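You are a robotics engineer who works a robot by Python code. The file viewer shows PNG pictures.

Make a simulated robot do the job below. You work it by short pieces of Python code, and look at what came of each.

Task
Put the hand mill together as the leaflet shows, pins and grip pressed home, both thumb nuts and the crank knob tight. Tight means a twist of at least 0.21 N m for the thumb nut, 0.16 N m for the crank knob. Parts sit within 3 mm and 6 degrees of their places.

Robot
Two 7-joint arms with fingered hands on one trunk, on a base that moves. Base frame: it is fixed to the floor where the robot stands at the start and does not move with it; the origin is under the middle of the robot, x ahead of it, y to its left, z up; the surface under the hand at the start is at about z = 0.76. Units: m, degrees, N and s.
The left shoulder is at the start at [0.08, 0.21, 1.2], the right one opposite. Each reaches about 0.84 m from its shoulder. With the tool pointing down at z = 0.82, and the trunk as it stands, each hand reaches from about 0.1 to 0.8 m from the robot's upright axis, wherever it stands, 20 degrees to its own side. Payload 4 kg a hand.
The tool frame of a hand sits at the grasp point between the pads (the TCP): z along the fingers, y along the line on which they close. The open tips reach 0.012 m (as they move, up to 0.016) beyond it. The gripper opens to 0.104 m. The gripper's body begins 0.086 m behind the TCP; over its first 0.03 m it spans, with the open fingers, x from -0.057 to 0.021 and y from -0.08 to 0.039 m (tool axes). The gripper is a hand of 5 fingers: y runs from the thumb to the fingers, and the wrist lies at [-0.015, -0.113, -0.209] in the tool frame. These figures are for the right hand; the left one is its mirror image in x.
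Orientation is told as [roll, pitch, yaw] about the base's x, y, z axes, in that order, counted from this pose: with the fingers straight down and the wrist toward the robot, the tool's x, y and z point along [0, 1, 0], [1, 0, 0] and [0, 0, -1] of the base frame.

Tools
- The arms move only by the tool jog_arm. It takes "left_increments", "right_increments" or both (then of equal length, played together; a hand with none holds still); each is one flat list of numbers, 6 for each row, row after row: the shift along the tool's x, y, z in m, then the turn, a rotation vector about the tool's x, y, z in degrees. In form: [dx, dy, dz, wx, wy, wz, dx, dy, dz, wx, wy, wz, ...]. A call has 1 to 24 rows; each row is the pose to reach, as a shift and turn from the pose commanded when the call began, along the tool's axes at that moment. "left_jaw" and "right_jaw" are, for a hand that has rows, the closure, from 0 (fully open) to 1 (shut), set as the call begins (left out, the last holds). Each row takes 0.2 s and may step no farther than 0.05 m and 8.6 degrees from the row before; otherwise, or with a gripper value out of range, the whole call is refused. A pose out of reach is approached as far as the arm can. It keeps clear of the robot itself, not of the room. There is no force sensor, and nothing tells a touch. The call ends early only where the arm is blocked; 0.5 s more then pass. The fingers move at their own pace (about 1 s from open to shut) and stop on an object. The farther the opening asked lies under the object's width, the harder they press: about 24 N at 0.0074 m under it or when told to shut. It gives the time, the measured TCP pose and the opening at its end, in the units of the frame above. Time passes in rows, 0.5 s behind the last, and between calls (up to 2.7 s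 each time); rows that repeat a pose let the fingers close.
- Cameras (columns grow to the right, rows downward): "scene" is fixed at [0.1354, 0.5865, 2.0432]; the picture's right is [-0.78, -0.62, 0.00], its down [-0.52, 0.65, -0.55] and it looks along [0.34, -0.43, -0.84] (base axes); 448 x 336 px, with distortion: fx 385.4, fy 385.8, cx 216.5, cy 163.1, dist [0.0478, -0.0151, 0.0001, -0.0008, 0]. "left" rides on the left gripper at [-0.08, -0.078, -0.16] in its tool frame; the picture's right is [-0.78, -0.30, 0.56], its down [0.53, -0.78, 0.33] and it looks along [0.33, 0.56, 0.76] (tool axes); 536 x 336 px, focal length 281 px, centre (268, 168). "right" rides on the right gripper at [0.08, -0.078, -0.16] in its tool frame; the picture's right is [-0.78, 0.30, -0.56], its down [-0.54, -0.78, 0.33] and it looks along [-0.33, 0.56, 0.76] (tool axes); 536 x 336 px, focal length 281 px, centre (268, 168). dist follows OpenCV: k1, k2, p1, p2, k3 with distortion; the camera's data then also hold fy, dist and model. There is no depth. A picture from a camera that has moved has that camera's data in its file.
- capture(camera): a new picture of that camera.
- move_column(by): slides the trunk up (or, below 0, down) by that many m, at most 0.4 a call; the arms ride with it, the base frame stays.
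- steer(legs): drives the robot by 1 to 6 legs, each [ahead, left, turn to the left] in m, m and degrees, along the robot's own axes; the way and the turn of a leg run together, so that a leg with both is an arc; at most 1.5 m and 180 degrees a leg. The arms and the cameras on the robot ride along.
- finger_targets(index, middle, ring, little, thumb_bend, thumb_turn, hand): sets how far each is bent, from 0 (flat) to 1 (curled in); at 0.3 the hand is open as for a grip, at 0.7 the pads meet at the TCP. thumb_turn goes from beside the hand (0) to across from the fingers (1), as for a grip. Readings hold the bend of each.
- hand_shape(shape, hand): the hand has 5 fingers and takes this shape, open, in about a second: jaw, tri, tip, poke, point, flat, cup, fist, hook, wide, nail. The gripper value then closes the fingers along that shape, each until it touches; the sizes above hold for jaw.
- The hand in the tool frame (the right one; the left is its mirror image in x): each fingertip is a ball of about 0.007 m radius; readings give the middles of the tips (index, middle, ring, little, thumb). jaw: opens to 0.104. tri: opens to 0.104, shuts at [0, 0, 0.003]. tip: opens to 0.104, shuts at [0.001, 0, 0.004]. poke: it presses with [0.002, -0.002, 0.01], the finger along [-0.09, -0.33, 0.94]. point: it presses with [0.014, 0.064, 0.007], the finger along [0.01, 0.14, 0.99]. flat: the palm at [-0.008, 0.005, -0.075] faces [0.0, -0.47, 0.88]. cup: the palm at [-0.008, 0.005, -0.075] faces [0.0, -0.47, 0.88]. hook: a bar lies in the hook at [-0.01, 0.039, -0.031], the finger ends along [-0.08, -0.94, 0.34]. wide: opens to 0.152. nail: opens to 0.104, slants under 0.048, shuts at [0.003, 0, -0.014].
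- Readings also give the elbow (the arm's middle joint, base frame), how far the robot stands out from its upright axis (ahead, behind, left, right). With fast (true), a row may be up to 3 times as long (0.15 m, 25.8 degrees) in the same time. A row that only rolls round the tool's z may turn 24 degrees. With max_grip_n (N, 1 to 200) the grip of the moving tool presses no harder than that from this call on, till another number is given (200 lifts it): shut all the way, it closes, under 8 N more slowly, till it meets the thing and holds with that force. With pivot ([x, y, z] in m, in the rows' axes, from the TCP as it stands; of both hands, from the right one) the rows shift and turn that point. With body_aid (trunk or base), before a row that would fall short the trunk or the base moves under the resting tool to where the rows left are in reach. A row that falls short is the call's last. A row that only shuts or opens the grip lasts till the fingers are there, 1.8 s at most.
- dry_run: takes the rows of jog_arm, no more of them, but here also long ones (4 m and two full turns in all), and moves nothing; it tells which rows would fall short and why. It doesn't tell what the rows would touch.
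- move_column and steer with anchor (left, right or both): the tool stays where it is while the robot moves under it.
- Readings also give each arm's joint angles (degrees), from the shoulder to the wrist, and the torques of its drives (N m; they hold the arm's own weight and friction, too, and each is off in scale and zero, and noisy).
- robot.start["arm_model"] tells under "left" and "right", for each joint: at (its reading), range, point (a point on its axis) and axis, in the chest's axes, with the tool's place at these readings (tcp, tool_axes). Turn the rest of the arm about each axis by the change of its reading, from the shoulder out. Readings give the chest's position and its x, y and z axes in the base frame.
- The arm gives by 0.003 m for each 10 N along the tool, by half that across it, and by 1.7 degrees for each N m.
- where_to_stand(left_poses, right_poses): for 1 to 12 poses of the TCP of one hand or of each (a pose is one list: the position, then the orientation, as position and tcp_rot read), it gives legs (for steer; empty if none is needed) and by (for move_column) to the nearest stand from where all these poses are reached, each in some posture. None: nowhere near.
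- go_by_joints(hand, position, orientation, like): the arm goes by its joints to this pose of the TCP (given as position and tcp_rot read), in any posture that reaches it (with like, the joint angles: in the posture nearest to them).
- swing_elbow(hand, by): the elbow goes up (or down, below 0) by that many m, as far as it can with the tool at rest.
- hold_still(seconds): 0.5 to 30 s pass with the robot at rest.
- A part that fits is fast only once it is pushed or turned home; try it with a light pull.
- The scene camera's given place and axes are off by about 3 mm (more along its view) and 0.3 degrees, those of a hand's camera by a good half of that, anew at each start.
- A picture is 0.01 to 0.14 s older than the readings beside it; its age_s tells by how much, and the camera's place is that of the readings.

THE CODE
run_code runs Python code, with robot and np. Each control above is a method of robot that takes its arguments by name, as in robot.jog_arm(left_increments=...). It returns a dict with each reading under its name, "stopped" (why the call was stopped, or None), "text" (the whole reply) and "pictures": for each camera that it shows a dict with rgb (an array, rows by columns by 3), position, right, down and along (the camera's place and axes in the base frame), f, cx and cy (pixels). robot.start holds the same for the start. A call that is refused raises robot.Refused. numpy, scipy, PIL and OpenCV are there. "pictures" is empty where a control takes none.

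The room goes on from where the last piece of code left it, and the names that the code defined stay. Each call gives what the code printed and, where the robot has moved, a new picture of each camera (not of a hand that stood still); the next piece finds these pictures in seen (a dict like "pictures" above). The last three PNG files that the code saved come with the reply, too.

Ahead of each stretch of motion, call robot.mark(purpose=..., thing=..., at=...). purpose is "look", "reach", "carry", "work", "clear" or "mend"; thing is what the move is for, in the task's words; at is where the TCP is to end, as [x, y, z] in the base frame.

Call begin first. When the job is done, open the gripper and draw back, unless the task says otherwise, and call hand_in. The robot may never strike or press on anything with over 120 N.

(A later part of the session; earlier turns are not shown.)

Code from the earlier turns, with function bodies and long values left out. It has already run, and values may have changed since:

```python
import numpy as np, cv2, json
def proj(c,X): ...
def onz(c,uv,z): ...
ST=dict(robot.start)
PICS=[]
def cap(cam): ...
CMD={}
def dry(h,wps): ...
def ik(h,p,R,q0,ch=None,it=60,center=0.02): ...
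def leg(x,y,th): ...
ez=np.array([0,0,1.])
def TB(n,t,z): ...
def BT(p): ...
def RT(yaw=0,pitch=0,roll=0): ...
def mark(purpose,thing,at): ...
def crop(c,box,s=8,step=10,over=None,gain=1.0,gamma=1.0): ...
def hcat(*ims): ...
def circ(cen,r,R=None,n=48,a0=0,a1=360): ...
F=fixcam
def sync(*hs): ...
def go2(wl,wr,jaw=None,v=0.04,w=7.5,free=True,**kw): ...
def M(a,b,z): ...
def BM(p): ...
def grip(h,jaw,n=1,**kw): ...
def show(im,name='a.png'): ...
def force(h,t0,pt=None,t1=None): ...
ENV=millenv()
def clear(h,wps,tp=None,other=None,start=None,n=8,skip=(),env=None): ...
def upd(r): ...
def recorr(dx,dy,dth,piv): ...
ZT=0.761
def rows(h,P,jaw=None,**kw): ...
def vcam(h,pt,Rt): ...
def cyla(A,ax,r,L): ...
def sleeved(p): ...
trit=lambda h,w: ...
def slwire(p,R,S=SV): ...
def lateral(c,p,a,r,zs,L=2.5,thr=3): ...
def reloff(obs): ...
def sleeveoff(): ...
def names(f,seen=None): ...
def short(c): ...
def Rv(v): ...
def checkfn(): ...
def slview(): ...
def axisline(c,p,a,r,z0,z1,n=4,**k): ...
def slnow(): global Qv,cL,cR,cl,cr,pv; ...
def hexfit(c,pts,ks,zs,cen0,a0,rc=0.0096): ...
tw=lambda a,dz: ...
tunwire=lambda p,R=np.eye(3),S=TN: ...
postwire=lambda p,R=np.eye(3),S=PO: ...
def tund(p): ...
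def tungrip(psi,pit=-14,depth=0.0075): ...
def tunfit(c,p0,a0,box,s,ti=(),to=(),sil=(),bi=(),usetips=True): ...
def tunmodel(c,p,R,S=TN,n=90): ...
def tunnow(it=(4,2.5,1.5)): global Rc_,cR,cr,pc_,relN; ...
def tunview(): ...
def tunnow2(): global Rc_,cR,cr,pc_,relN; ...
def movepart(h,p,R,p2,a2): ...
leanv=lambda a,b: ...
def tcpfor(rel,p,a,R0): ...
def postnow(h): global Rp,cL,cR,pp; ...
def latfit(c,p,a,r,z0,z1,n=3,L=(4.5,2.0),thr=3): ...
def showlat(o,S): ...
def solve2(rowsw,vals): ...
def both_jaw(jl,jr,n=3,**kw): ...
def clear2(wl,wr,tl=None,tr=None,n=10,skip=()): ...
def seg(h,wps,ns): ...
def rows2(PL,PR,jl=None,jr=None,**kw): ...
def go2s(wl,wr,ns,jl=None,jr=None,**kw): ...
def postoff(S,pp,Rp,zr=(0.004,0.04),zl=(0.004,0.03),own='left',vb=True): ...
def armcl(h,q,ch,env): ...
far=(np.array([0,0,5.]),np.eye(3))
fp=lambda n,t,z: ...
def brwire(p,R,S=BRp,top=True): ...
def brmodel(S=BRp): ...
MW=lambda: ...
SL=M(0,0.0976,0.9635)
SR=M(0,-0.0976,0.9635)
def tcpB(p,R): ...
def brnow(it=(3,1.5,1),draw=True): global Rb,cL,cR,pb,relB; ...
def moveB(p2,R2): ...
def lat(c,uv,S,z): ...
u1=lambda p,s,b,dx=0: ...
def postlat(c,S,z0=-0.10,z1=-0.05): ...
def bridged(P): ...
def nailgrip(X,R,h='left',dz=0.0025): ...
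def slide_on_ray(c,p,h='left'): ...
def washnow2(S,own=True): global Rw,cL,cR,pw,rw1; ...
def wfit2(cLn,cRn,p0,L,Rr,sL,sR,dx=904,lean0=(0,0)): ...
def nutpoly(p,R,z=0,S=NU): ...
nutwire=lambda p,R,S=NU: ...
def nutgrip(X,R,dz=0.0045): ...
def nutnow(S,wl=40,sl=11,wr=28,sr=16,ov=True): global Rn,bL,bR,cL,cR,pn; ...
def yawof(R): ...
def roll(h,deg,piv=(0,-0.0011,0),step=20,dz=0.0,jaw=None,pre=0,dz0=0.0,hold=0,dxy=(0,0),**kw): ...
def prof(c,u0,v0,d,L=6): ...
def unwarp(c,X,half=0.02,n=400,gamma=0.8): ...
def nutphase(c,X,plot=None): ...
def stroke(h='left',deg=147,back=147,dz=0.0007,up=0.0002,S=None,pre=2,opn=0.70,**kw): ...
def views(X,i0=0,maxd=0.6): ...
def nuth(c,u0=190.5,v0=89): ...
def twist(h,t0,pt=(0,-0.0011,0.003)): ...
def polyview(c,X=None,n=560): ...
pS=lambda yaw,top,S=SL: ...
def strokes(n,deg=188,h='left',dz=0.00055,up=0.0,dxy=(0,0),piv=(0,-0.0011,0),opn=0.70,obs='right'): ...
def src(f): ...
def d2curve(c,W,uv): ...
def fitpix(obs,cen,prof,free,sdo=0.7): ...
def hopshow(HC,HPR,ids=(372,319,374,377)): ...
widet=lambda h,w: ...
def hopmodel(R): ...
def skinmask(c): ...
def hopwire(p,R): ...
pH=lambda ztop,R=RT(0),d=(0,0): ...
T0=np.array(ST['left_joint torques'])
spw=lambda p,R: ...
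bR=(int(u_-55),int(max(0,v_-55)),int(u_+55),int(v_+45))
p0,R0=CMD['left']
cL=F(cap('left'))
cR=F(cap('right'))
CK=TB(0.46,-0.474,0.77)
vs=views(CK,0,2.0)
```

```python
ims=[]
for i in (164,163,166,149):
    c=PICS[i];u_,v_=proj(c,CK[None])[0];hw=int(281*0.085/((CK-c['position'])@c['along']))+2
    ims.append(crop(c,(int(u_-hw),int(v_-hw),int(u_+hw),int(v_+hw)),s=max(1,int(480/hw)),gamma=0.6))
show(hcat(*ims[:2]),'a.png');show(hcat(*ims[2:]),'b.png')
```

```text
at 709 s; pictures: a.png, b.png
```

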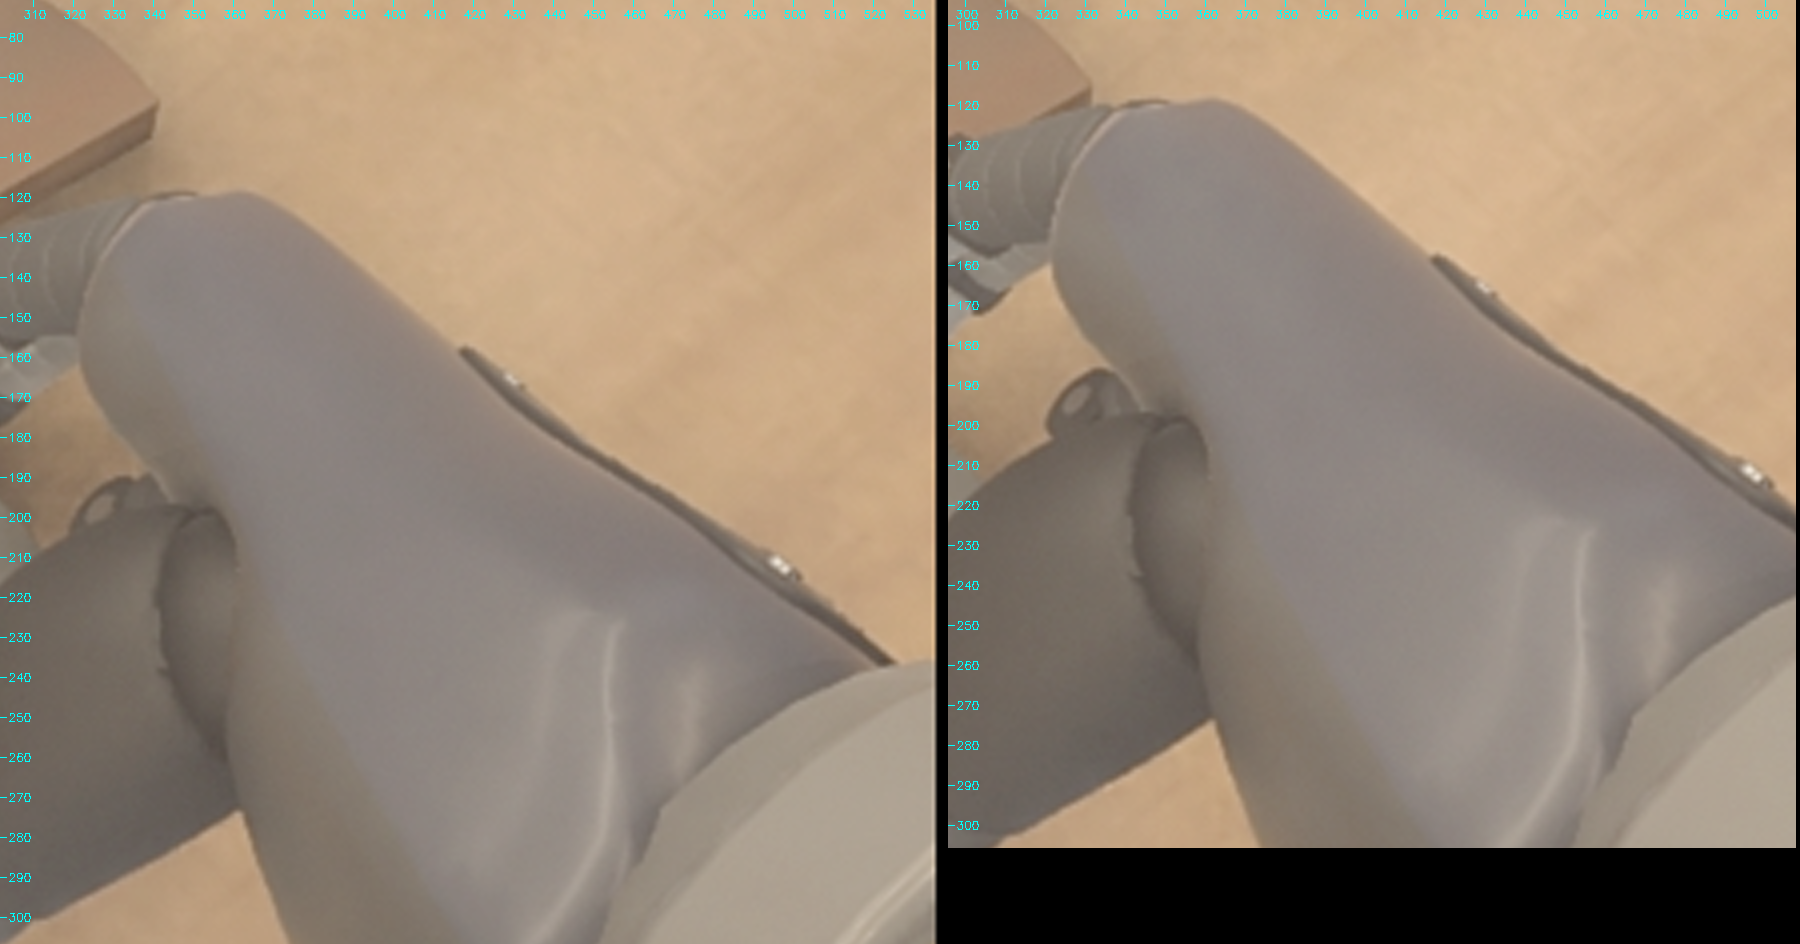

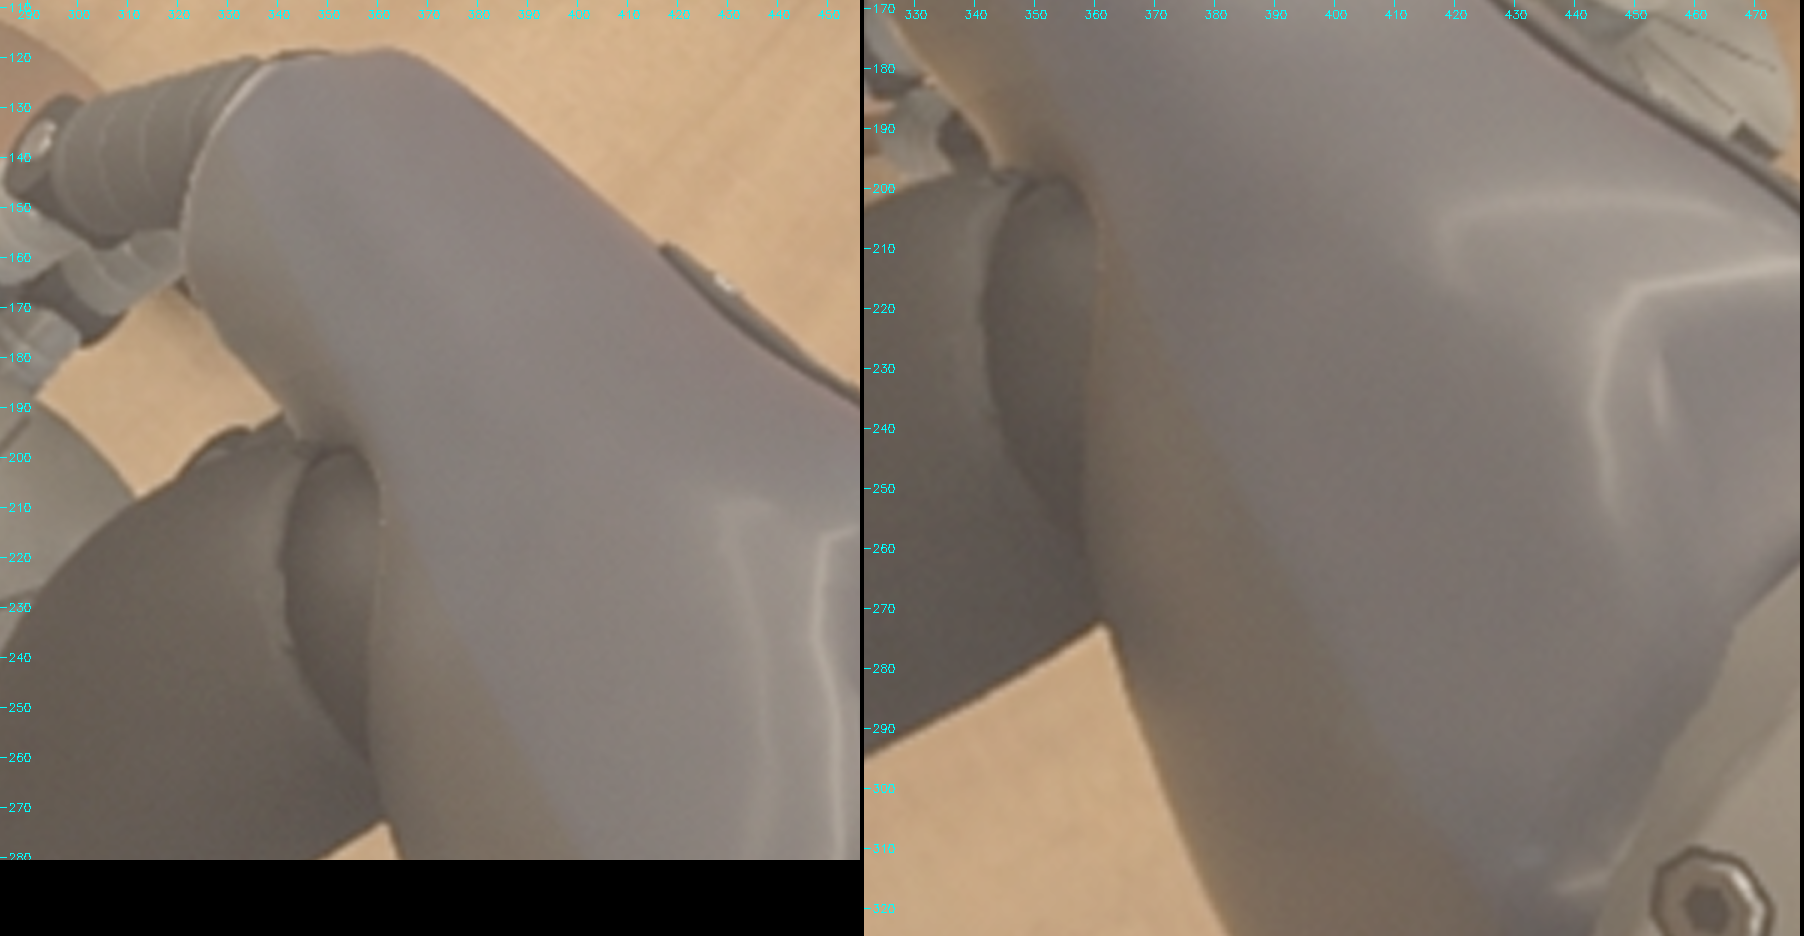

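```python
cS=F(cap('scene'))
ims=[]
for c in (PICS[288],PICS[0],cS):
    u_,v_=proj(c,CK[None])[0];ims.append(crop(c,(int(u_-28),int(v_-24),int(u_+28),int(v_+24)),s=11,gamma=0.7,over=[TB(0.409,-0.477,0.77),TB(0.511,-0.470,0.77)]))
show(hcat(*ims),'a.png')
vs=views(CK,173,1.2);print(vs)
c=PICS[287];u_,v_=proj(c,CK[None])[0];print(u_,v_);show(crop(c,(int(u_-50),int(v_-40),int(u_+50),int(v_+40)),s=10,gamma=0.7,over=[TB(0.409,-0.477,0.77),TB(0.511,-0.470,0.77)]),'b.png')
```

```text
pic 413 scene
[]
364.68710892319484 359.1458364553514
at 709 s; pictures: a.png, b.png
```

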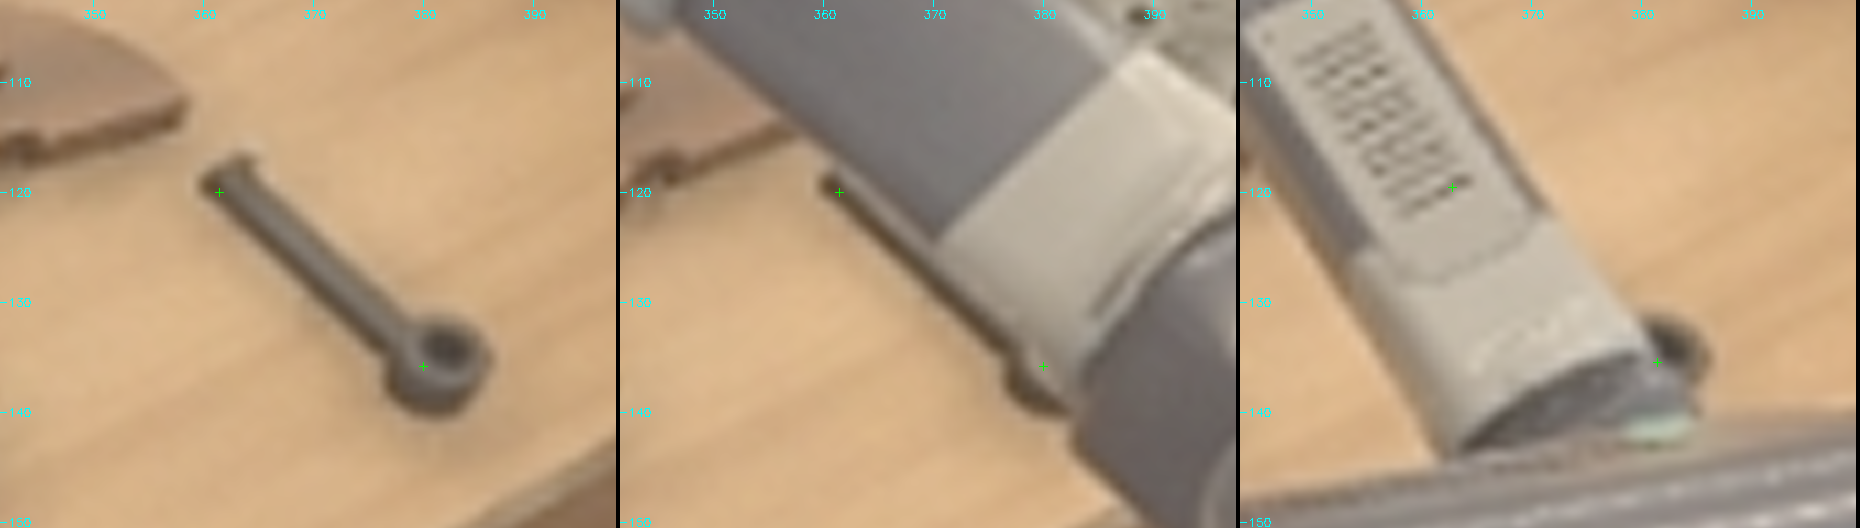

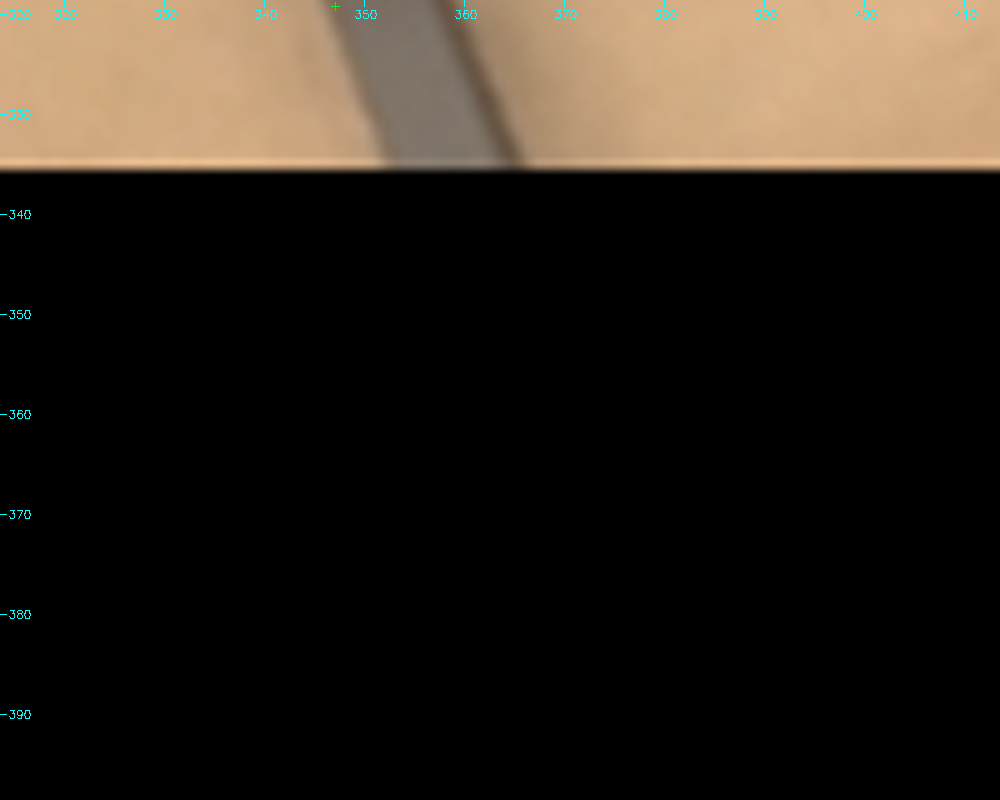

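```python
c=PICS[287];show(crop(c,(300,265,380,336),s=11,gamma=0.7,over=[TB(0.511,-0.470,0.77)]),'b.png')
show(hcat(crop(PICS[402],(0,120,160,230),s=6,gamma=0.8),crop(PICS[372],(0,10,180,160),s=5,gamma=0.8)),'a.png')
```

```text
at 709 s; pictures: b.png, a.png
```

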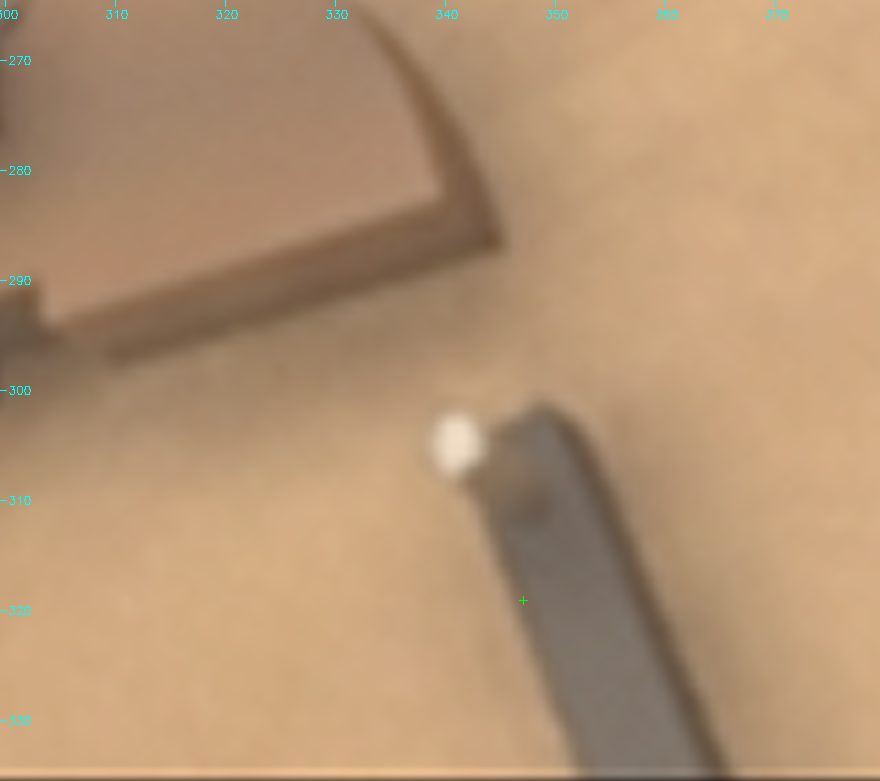

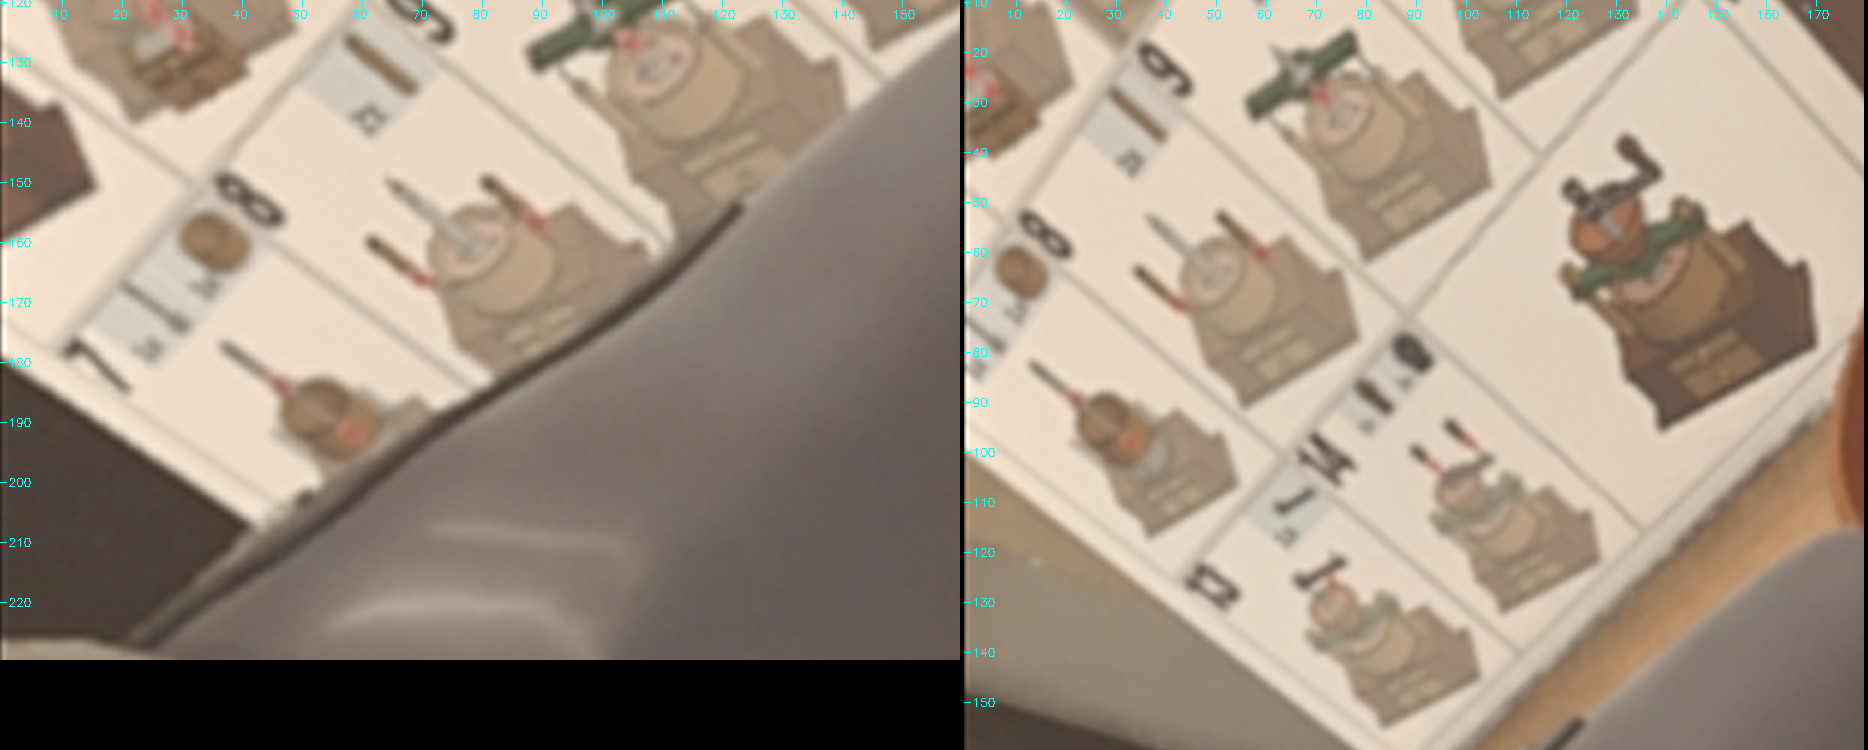

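```python
print(ST['right_joint angles'],BT(CMD['right'][0]))
dT=lambda a=0,b_=0,z=0:TB(a,b_,z)-TB(0,0,0)
for sh_ in (0.14,0.17,0.20):
    for yy in (70,80,90):
        q0=np.array([-40,50,-20,40,-20,-70,100.])
        best=None
        out=[]
        for P_,y_ in ((TB(0.409,-0.477+sh_,0.778),yy),(M(0,sh_,1.075),yy-93),(M(0,sh_,1.025),yy-93)):
            r_=ik('right',P_,RT(y_),ST['right_joint angles']);out.append((np.round(r_[0]).astype(int).tolist(),round(float(r_[1]),1)))
        print(sh_,yy,out)
```

```text
[62.6, 52.2, -60.6, 66.7, 112.6, -67.0, -75.1] [ 0.616  -0.0495  0.965 ]
0.14 70 [([73, 64, -78, 25, 100, -90, -122], 0.0), ([-31, 96, -85, 27, 52, -91, 79], 0.0), ([-30, 91, -86, 30, 51, -88, 82], 0.0)]
0.14 80 [([66, 66, -78, 16, 99, -95, -133], 0.0), ([-25, 95, -82, 36, 51, -89, 73], 0.0), ([-24, 90, -83, 39, 48, -85, 76], 0.0)]
0.14 90 [([59, 67, -74, 5, 93, -99, -146], 0.1), ([-21, 94, -79, 43, 50, -85, 65], 0.0), ([-20, 88, -79, 45, 47, -82, 68], 0.0)]
0.17 70 [([79, 62, -81, 38, 100, -87, -115], 0.0), ([-42, 97, -86, 9, 52, -87, 73], 0.0), ([-40, 92, -86, 14, 50, -84, 78], 0.0)]
0.17 80 [([74, 64, -84, 32, 102, -92, -124], 0.0), ([-34, 96, -82, 24, 50, -86, 70], 0.0), ([-32, 91, -82, 27, 48, -83, 73], 0.0)]
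0.17 90 [([69, 66, -86, 26, 102, -95, -134], 0.0), ([-28, 94, -78, 33, 49, -83, 63], 0.0), ([-27, 89, -79, 35, 47, -80, 66], 0.0)]
0.2 70 [([83, 60, -83, 49, 99, -85, -109], 0.0), ([-48, 97, -88, 3, 53, -83, 73], 6.2), ([-48, 92, -88, 3, 52, -80, 75], 4.8)]
0.2 80 [([78, 63, -87, 43, 102, -89, -118], 0.0), ([-47, 97, -87, 3, 54, -80, 63], 0.3), ([-44, 92, -86, 8, 52, -77, 68], 0.0)]
0.2 90 [([74, 65, -89, 39, 103, -92, -127], 0.0), ([-37, 96, -80, 19, 50, -79, 60], 0.0), ([-36, 90, -81, 22, 49, -76, 64], 0.0)]
at 709 s; pictures: none, as the robot has not moved
```

```python
ENV['hopper']=cyla(M(0,0,0.947),ez,0.0595,0.054)
SP=M(0,0,1.035)
src(vcam);src(far);src(recorr);src(leg)
for P_,yy,pp in ((M(-0.15,0.12,0.99),-20,-36),(M(-0.15,0.14,0.99),-30,-36),(M(-0.12,0.16,0.99),-40,-36),(M(-0.16,0.10,0.99),-10,-36),(M(-0.16,0.10,0.99),0,-40),(M(-0.14,0.15,1.0),-20,-40)):
    c=vcam('left',P_,RT(yy,pp));d_=BM(c['position'])-BM(SP);print(yy,pp,'cam',BM(c['position']).round(3),'az',round(np.degrees(np.arctan2(d_[1],d_[0]))),'el',round(np.degrees(np.arcsin(d_[2]/np.linalg.norm(d_)))),'dist',np.linalg.norm(d_).round(2),'px',proj(c,SP[None])[0].round(),end=' ')
    r_=ik('left',P_+dT(0,0.165),RT(yy,pp),ST['left_joint angles']);print(np.round(r_[0]),round(r_[1],1))
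    clear('left',[(P_,RT(yy,pp))],start=(P_+0.001,RT(yy,pp)),other=(M(0,0,1.025),RT(-10)),tp=trit('left',0.05))
```

```text
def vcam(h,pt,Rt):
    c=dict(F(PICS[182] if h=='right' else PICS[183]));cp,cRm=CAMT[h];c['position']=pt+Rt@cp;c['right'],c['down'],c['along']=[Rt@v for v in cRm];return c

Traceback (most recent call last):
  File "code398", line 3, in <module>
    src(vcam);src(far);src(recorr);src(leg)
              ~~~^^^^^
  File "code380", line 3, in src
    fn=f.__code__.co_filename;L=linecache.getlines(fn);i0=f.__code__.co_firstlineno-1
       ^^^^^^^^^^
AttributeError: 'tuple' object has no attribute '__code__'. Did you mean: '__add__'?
at 709 s; pictures: none, as the robot has not moved
```

```python
for f in (recorr,leg,go2,go2s,sync,upd,F): src(f)
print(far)
for P_,yy,pp in ((M(-0.15,0.12,0.99),-20,-36),(M(-0.15,0.14,0.99),-30,-36),(M(-0.12,0.16,0.99),-40,-36),(M(-0.16,0.10,0.99),-10,-36),(M(-0.16,0.10,0.99),0,-40),(M(-0.14,0.15,1.0),-20,-40)):
    c=vcam('left',P_,RT(yy,pp));d_=BM(c['position'])-BM(SP);print(yy,pp,'cam',BM(c['position']).round(3),'az',round(np.degrees(np.arctan2(d_[1],d_[0]))),'el',round(np.degrees(np.arcsin(d_[2]/np.linalg.norm(d_)))),'dist',np.linalg.norm(d_).round(2),'px',proj(c,SP[None])[0].round(),end=' ')
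    r_=ik('left',P_+dT(0,0.165),RT(yy,pp),ST['left_joint angles']);print(np.round(r_[0]),round(r_[1],1))
    clear('left',[(P_,RT(yy,pp))],start=(P_+0.001,RT(yy,pp)),other=(M(0,0,1.025),RT(-10)),tp=trit('left',0.05))
```

```text
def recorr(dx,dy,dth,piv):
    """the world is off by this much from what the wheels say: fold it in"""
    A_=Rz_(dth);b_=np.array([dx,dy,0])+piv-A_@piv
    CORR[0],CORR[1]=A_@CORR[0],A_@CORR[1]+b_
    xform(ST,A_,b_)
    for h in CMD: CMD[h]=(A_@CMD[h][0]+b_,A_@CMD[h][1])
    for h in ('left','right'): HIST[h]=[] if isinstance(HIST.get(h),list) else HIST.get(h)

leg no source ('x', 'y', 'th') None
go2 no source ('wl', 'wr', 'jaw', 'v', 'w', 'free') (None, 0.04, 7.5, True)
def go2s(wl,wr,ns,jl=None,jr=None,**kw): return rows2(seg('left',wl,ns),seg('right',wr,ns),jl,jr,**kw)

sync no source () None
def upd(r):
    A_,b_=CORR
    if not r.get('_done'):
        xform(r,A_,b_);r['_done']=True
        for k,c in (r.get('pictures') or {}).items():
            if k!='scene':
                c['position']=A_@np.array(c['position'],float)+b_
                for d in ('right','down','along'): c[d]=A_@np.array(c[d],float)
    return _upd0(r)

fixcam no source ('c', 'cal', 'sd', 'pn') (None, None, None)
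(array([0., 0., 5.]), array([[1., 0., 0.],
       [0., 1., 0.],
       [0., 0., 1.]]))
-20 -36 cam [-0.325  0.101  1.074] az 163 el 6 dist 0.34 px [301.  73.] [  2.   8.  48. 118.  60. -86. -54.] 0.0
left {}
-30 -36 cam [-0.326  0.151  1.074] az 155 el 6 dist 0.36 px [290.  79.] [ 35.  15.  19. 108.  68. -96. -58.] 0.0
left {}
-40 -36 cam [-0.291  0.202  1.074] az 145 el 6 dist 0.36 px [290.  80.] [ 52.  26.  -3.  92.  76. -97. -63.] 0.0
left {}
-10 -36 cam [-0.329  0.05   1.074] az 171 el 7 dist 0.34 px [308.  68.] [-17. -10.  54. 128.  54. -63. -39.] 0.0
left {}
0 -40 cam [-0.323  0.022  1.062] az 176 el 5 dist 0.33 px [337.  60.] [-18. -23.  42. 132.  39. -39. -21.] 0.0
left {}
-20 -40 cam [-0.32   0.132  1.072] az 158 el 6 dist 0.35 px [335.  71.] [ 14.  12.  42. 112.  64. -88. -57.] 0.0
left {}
at 709 s; pictures: none, as the robot has not moved
```

```python
KN=M(-0.235,0.042,0.776)
vs=views(KN,230,0.6);print(sorted(vs,key=lambda x:x[1])[:30])
def around_(i,X,half,size=440,gamma=0.6,over=None):
    c=PICS[i] if isinstance(i,(int,np.integer)) else i;u_,v_=proj(c,X[None])[0];hw=int(281*half/((X-c['position'])@c['along']))+2
    return crop(c,(int(u_-hw),int(v_-hw),int(u_+hw),int(v_+hw)),s=max(1,int(size/hw)),gamma=gamma,over=over)
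show(hcat(*[around_(i,KN,0.045) for i in (325,328)]),'a.png');show(hcat(*[around_(i,KN,0.045) for i in (399,397)]),'b.png')
```

```text
[(325, 0.211, 63, 519, 123), (328, 0.219, 64, 520, 133), (399, 0.409, 57, 511, 77), (397, 0.41, 57, 500, 83), (393, 0.412, 57, 499, 84), (389, 0.413, 57, 499, 84), (391, 0.413, 57, 498, 86), (395, 0.413, 57, 499, 85), (385, 0.414, 57, 497, 86), (387, 0.414, 57, 499, 85), (381, 0.423, 56, 471, 80)]
at 709 s; pictures: a.png, b.png
```

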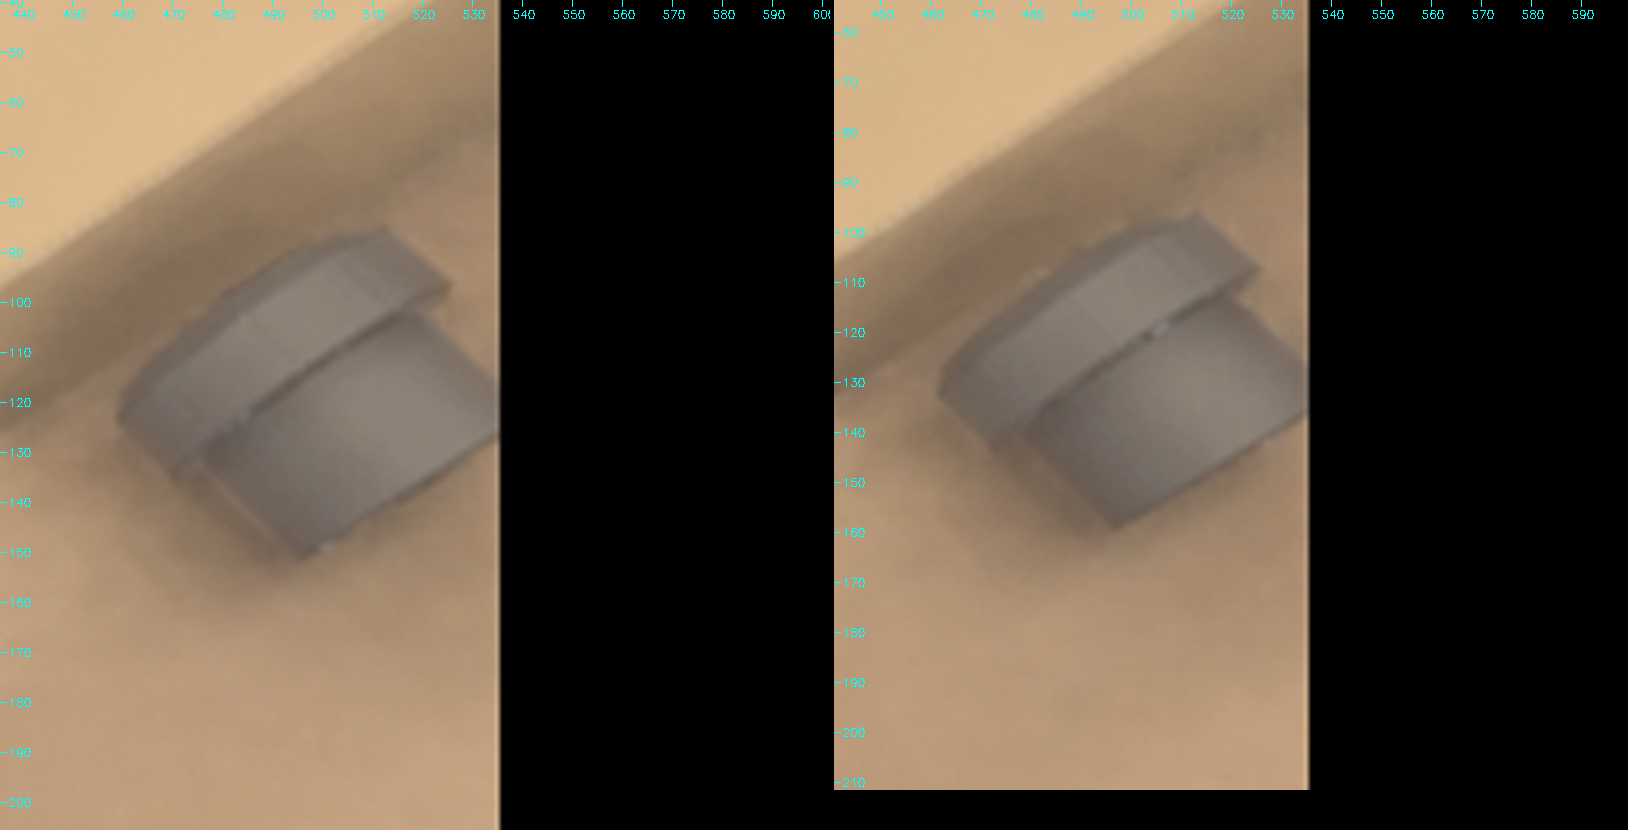

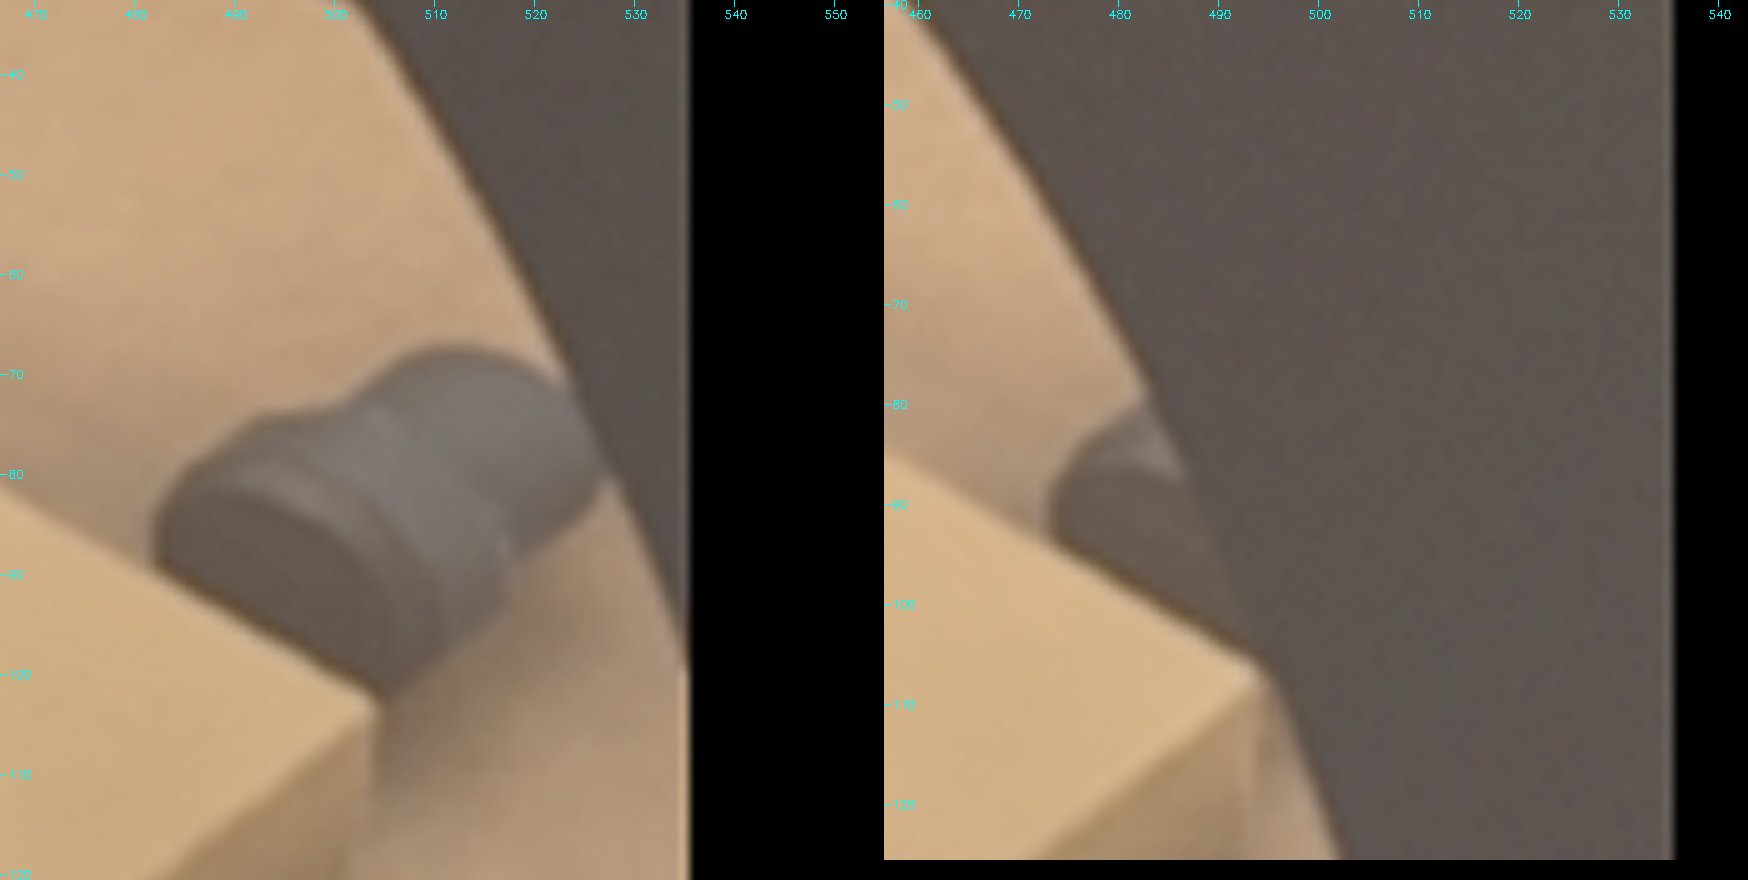

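```python
p0,R0=CMD['left'];SH=dT(0,0.165)
obsL=(M(-0.15,0.14,0.99),RT(-30,-36))
wl=[(p0+0.03*ez,R0),(M(-0.01,0.10,1.055),RT(-5,-5)),(M(-0.09,0.23,1.03),RT(-20,-22)),(obsL[0]+SH,obsL[1])]
hovR=(TB(0.415,-0.477,0.865),RT(82))
wr=[(TB(0.58,-0.09,0.965),RT(58,-31)),(TB(0.51,-0.19,0.94),RT(68,-18)),(TB(0.44,-0.28,0.90),RT(78,-5)),(hovR[0]+SH,hovR[1])]
clear('left',wl,tp=widet('left',0.14));clear('right',wr,tp=trit('right',0.097))
print(dry('left',wl)['text'][:200]);print(dry('right',wr)['text'][:200])
for uv in ((298,108),(372,82),(293,42),(374,10)): print(uv,BT(np.ravel(onz(cS,np.array(uv,float),ZT))).round(3))
src(seg);src(rows2)
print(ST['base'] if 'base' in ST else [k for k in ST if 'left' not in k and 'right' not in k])
```

```text
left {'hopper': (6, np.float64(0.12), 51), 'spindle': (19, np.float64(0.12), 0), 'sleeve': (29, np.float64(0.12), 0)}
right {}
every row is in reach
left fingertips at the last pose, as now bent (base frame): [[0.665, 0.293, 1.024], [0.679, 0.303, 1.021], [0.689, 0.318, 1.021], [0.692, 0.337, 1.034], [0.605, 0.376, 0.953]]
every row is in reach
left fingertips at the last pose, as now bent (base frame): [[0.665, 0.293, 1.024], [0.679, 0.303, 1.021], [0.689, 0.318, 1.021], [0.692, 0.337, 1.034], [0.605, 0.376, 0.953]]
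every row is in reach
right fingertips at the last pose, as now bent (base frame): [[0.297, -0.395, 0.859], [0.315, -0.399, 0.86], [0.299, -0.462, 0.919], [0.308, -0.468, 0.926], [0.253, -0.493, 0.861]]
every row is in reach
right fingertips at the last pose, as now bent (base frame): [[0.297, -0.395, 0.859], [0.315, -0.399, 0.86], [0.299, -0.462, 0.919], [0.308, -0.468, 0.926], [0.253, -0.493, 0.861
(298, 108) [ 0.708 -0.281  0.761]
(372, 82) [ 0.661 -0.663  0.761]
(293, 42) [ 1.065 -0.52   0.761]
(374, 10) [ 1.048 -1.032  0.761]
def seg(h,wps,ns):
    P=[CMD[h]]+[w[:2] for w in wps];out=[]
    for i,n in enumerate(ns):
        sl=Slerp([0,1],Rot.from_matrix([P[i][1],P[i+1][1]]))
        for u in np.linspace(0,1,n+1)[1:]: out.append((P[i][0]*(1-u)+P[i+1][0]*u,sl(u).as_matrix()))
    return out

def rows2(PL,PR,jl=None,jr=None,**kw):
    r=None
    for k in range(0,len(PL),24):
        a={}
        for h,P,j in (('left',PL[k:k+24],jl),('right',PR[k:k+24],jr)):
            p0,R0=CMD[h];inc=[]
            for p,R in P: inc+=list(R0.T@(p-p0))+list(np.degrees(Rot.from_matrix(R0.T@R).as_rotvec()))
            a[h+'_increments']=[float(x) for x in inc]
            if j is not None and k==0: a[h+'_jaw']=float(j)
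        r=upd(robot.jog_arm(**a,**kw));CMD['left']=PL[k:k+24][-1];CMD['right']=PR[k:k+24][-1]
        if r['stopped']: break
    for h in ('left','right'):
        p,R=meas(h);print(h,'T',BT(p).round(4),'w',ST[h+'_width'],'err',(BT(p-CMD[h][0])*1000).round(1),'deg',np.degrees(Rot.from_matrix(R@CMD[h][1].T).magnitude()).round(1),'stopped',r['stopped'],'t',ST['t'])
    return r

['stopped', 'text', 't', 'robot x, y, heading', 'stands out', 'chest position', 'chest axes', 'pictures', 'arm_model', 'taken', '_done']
at 709 s; pictures: scene
```

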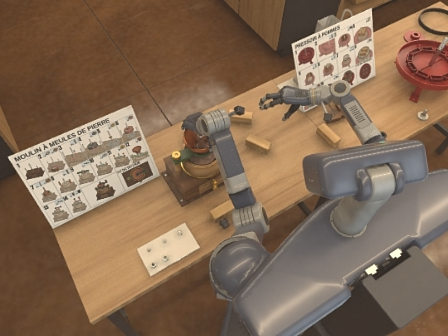

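```python
mark('clear','hopper',obsL[0]+SH)
grip('left',0.04,1)
go2([wl[0]+(0.02,)]+wl[1:],wr)
upd(robot.hand_shape(shape='tri',hand='left'))
print(ST['robot x, y, heading'],BT(np.r_[ST['robot x, y, heading'][:2],0]),ST['stands out'])
clear('left',[obsL],tp=trit('left',0.1));clear('right',[hovR],tp=trit('right',0.1))
cS=F(cap('scene'));cL=F(cap('left'))
```

```text
left grip w 0.1462 bend [0.17, 0.18, 0.15, 0.04, 0.0, 1.0] err [-0.9 -0.9 -0.2] t 710.7
[[-0.0059  0.0792 -0.0125]
 [ 0.0111  0.0804 -0.0108]
 [ 0.0282  0.0803 -0.0146]
 [ 0.045   0.0754 -0.034 ]
 [-0.0007 -0.08   -0.0122]]
left T [0.4774 0.5425 0.9924] w 0.1462 err mm [ 0.3 -1.5  2.4] deg [ 0.1 -0.3 -0.1] t 713.7
right T [ 0.4155 -0.3127  0.8626] w 0.0973 err mm [ 0.5 -0.7 -2.4] deg [ 0.3  0.2 -0.2] t 713.7
[np.float64(0.11440921923001332), np.float64(0.19500525226104448), np.float64(-20.5)] [0.0389 0.2227 0.    ] [0.502, 0.27, 0.502, 0.709]
left {}
right {}
pic 414 scene
pic 415 left
at 715 s; pictures: scene, right, left
```

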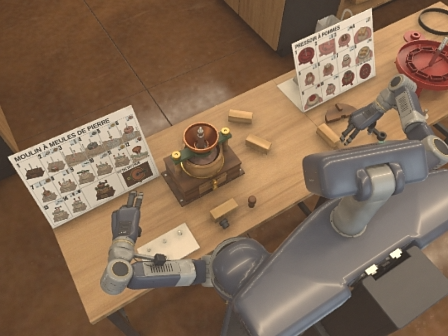

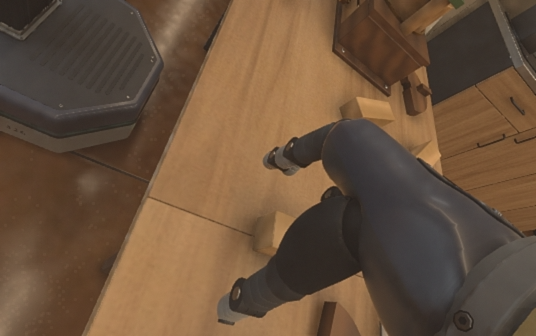

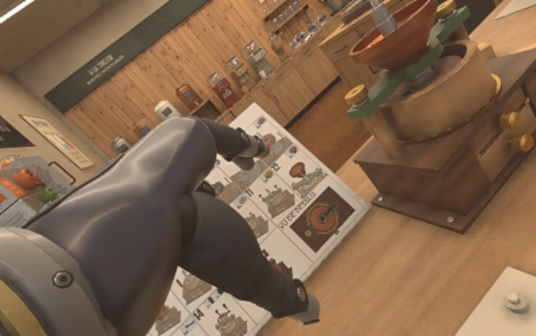

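```python
for uv,z_ in (((396,65),0.82),((420,88),0.82),((415,101),0.77),((423,116),0.77)): print(uv,BT(np.ravel(onz(cS,np.array(uv,float),z_))).round(3))
print(BT(np.array(ST['right_elbow'])))
xy=np.array(ST['robot x, y, heading'][:2])+dT(0,-0.165)[:2];print(leg(xy[0],xy[1],-20.5))
```

```text
(396, 65) [ 0.651 -0.768  0.82 ]
(420, 88) [ 0.495 -0.753  0.82 ]
(415, 101) [ 0.475 -0.732  0.77 ]
(423, 116) [ 0.397 -0.698  0.77 ]
[ 0.1619 -0.2614  1.0966]
[-1.323540753008434e-18, -0.165, 0.0]
at 715 s; pictures: none, as the robot has not moved
```

```python
mark('reach','crank',TB(0.409,-0.477,0.778))
r_=upd(robot.steer(legs=[[0,-0.165,0]]));print(r_['stopped'],ST['robot x, y, heading'],BT(np.r_[ST['robot x, y, heading'][:2],0]));sync()
print(BT(CMD['left'][0]),BT(CMD['right'][0]))
cL=F(cap('left'));cR=F(cap('right'));cS=F(cap('scene'))
millw=[circ(M(0,0,1.001),0.0592),circ(M(0,0,1.045),0.0037),circ(M(0,0,1.031),0.0096),circ(np.r_[SL[:2],0.9675],0.0149),circ(np.r_[SR[:2],0.9675],0.0149)]
u_,v_=proj(cL,M(0,0,1.0)[None])[0]
show(crop(cL,(int(u_-90),int(v_-70),int(u_+90),int(v_+70)),s=7,over=millw,gamma=0.8),'a.png')
show(around_(cR,TB(0.44,-0.475,0.77),0.085,size=520,over=[TB(0.409,-0.477,0.77),TB(0.511,-0.470,0.77)]),'b.png')
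```

```text
None [np.float64(0.05278594805507569), np.float64(0.03639745784443926), np.float64(-20.7)] [0.0367 0.0526 0.    ]
[0.4768 0.376  0.9914] [ 0.4152 -0.4796  0.8618]
pic 416 left
pic 417 right
pic 418 scene
at 717 s; pictures: scene, right, left, a.png, b.png
```

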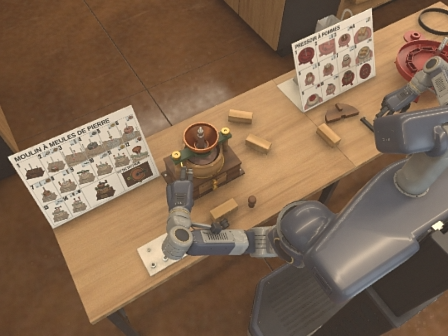

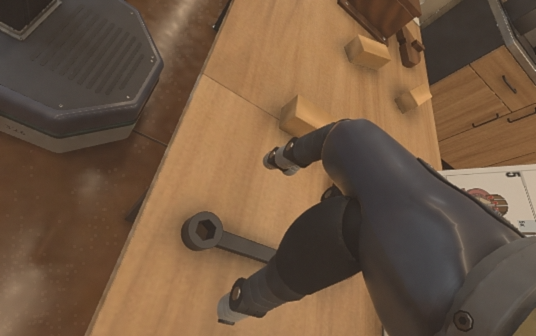

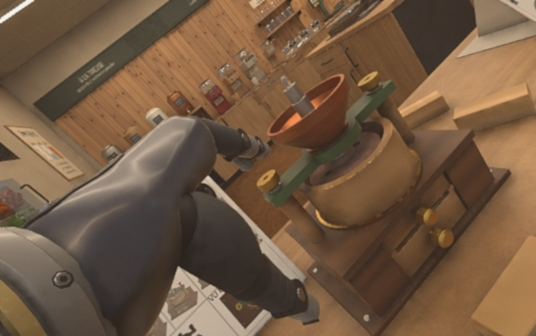

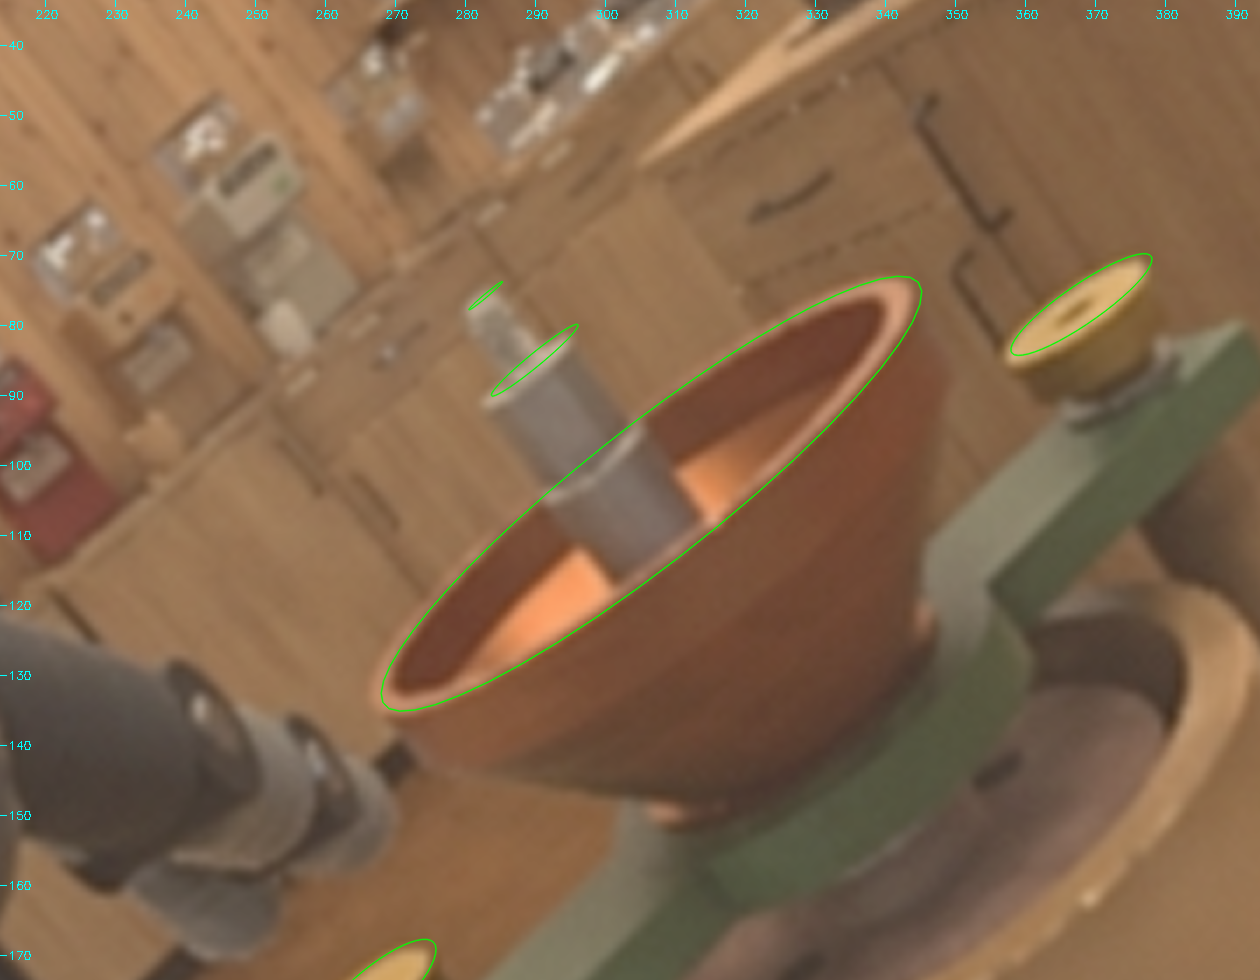

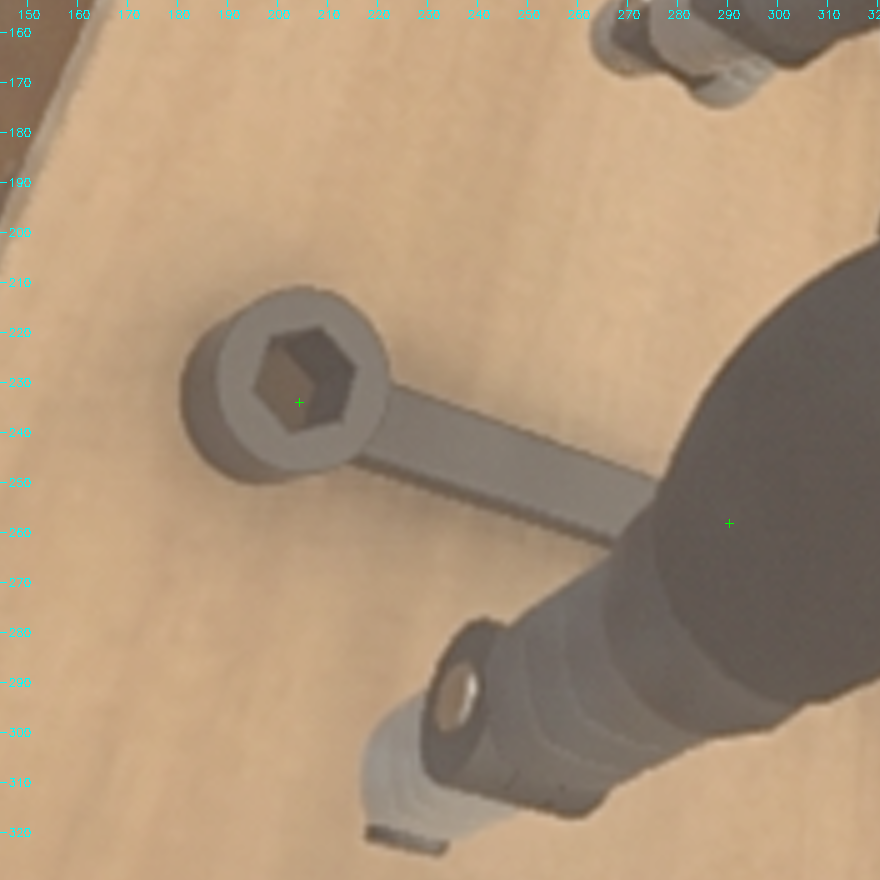

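```python
show(crop(cR,(172,202,282,272),s=16,gamma=0.55),'a.png');cR0=cR
```

```text
at 717 s; pictures: a.png
```

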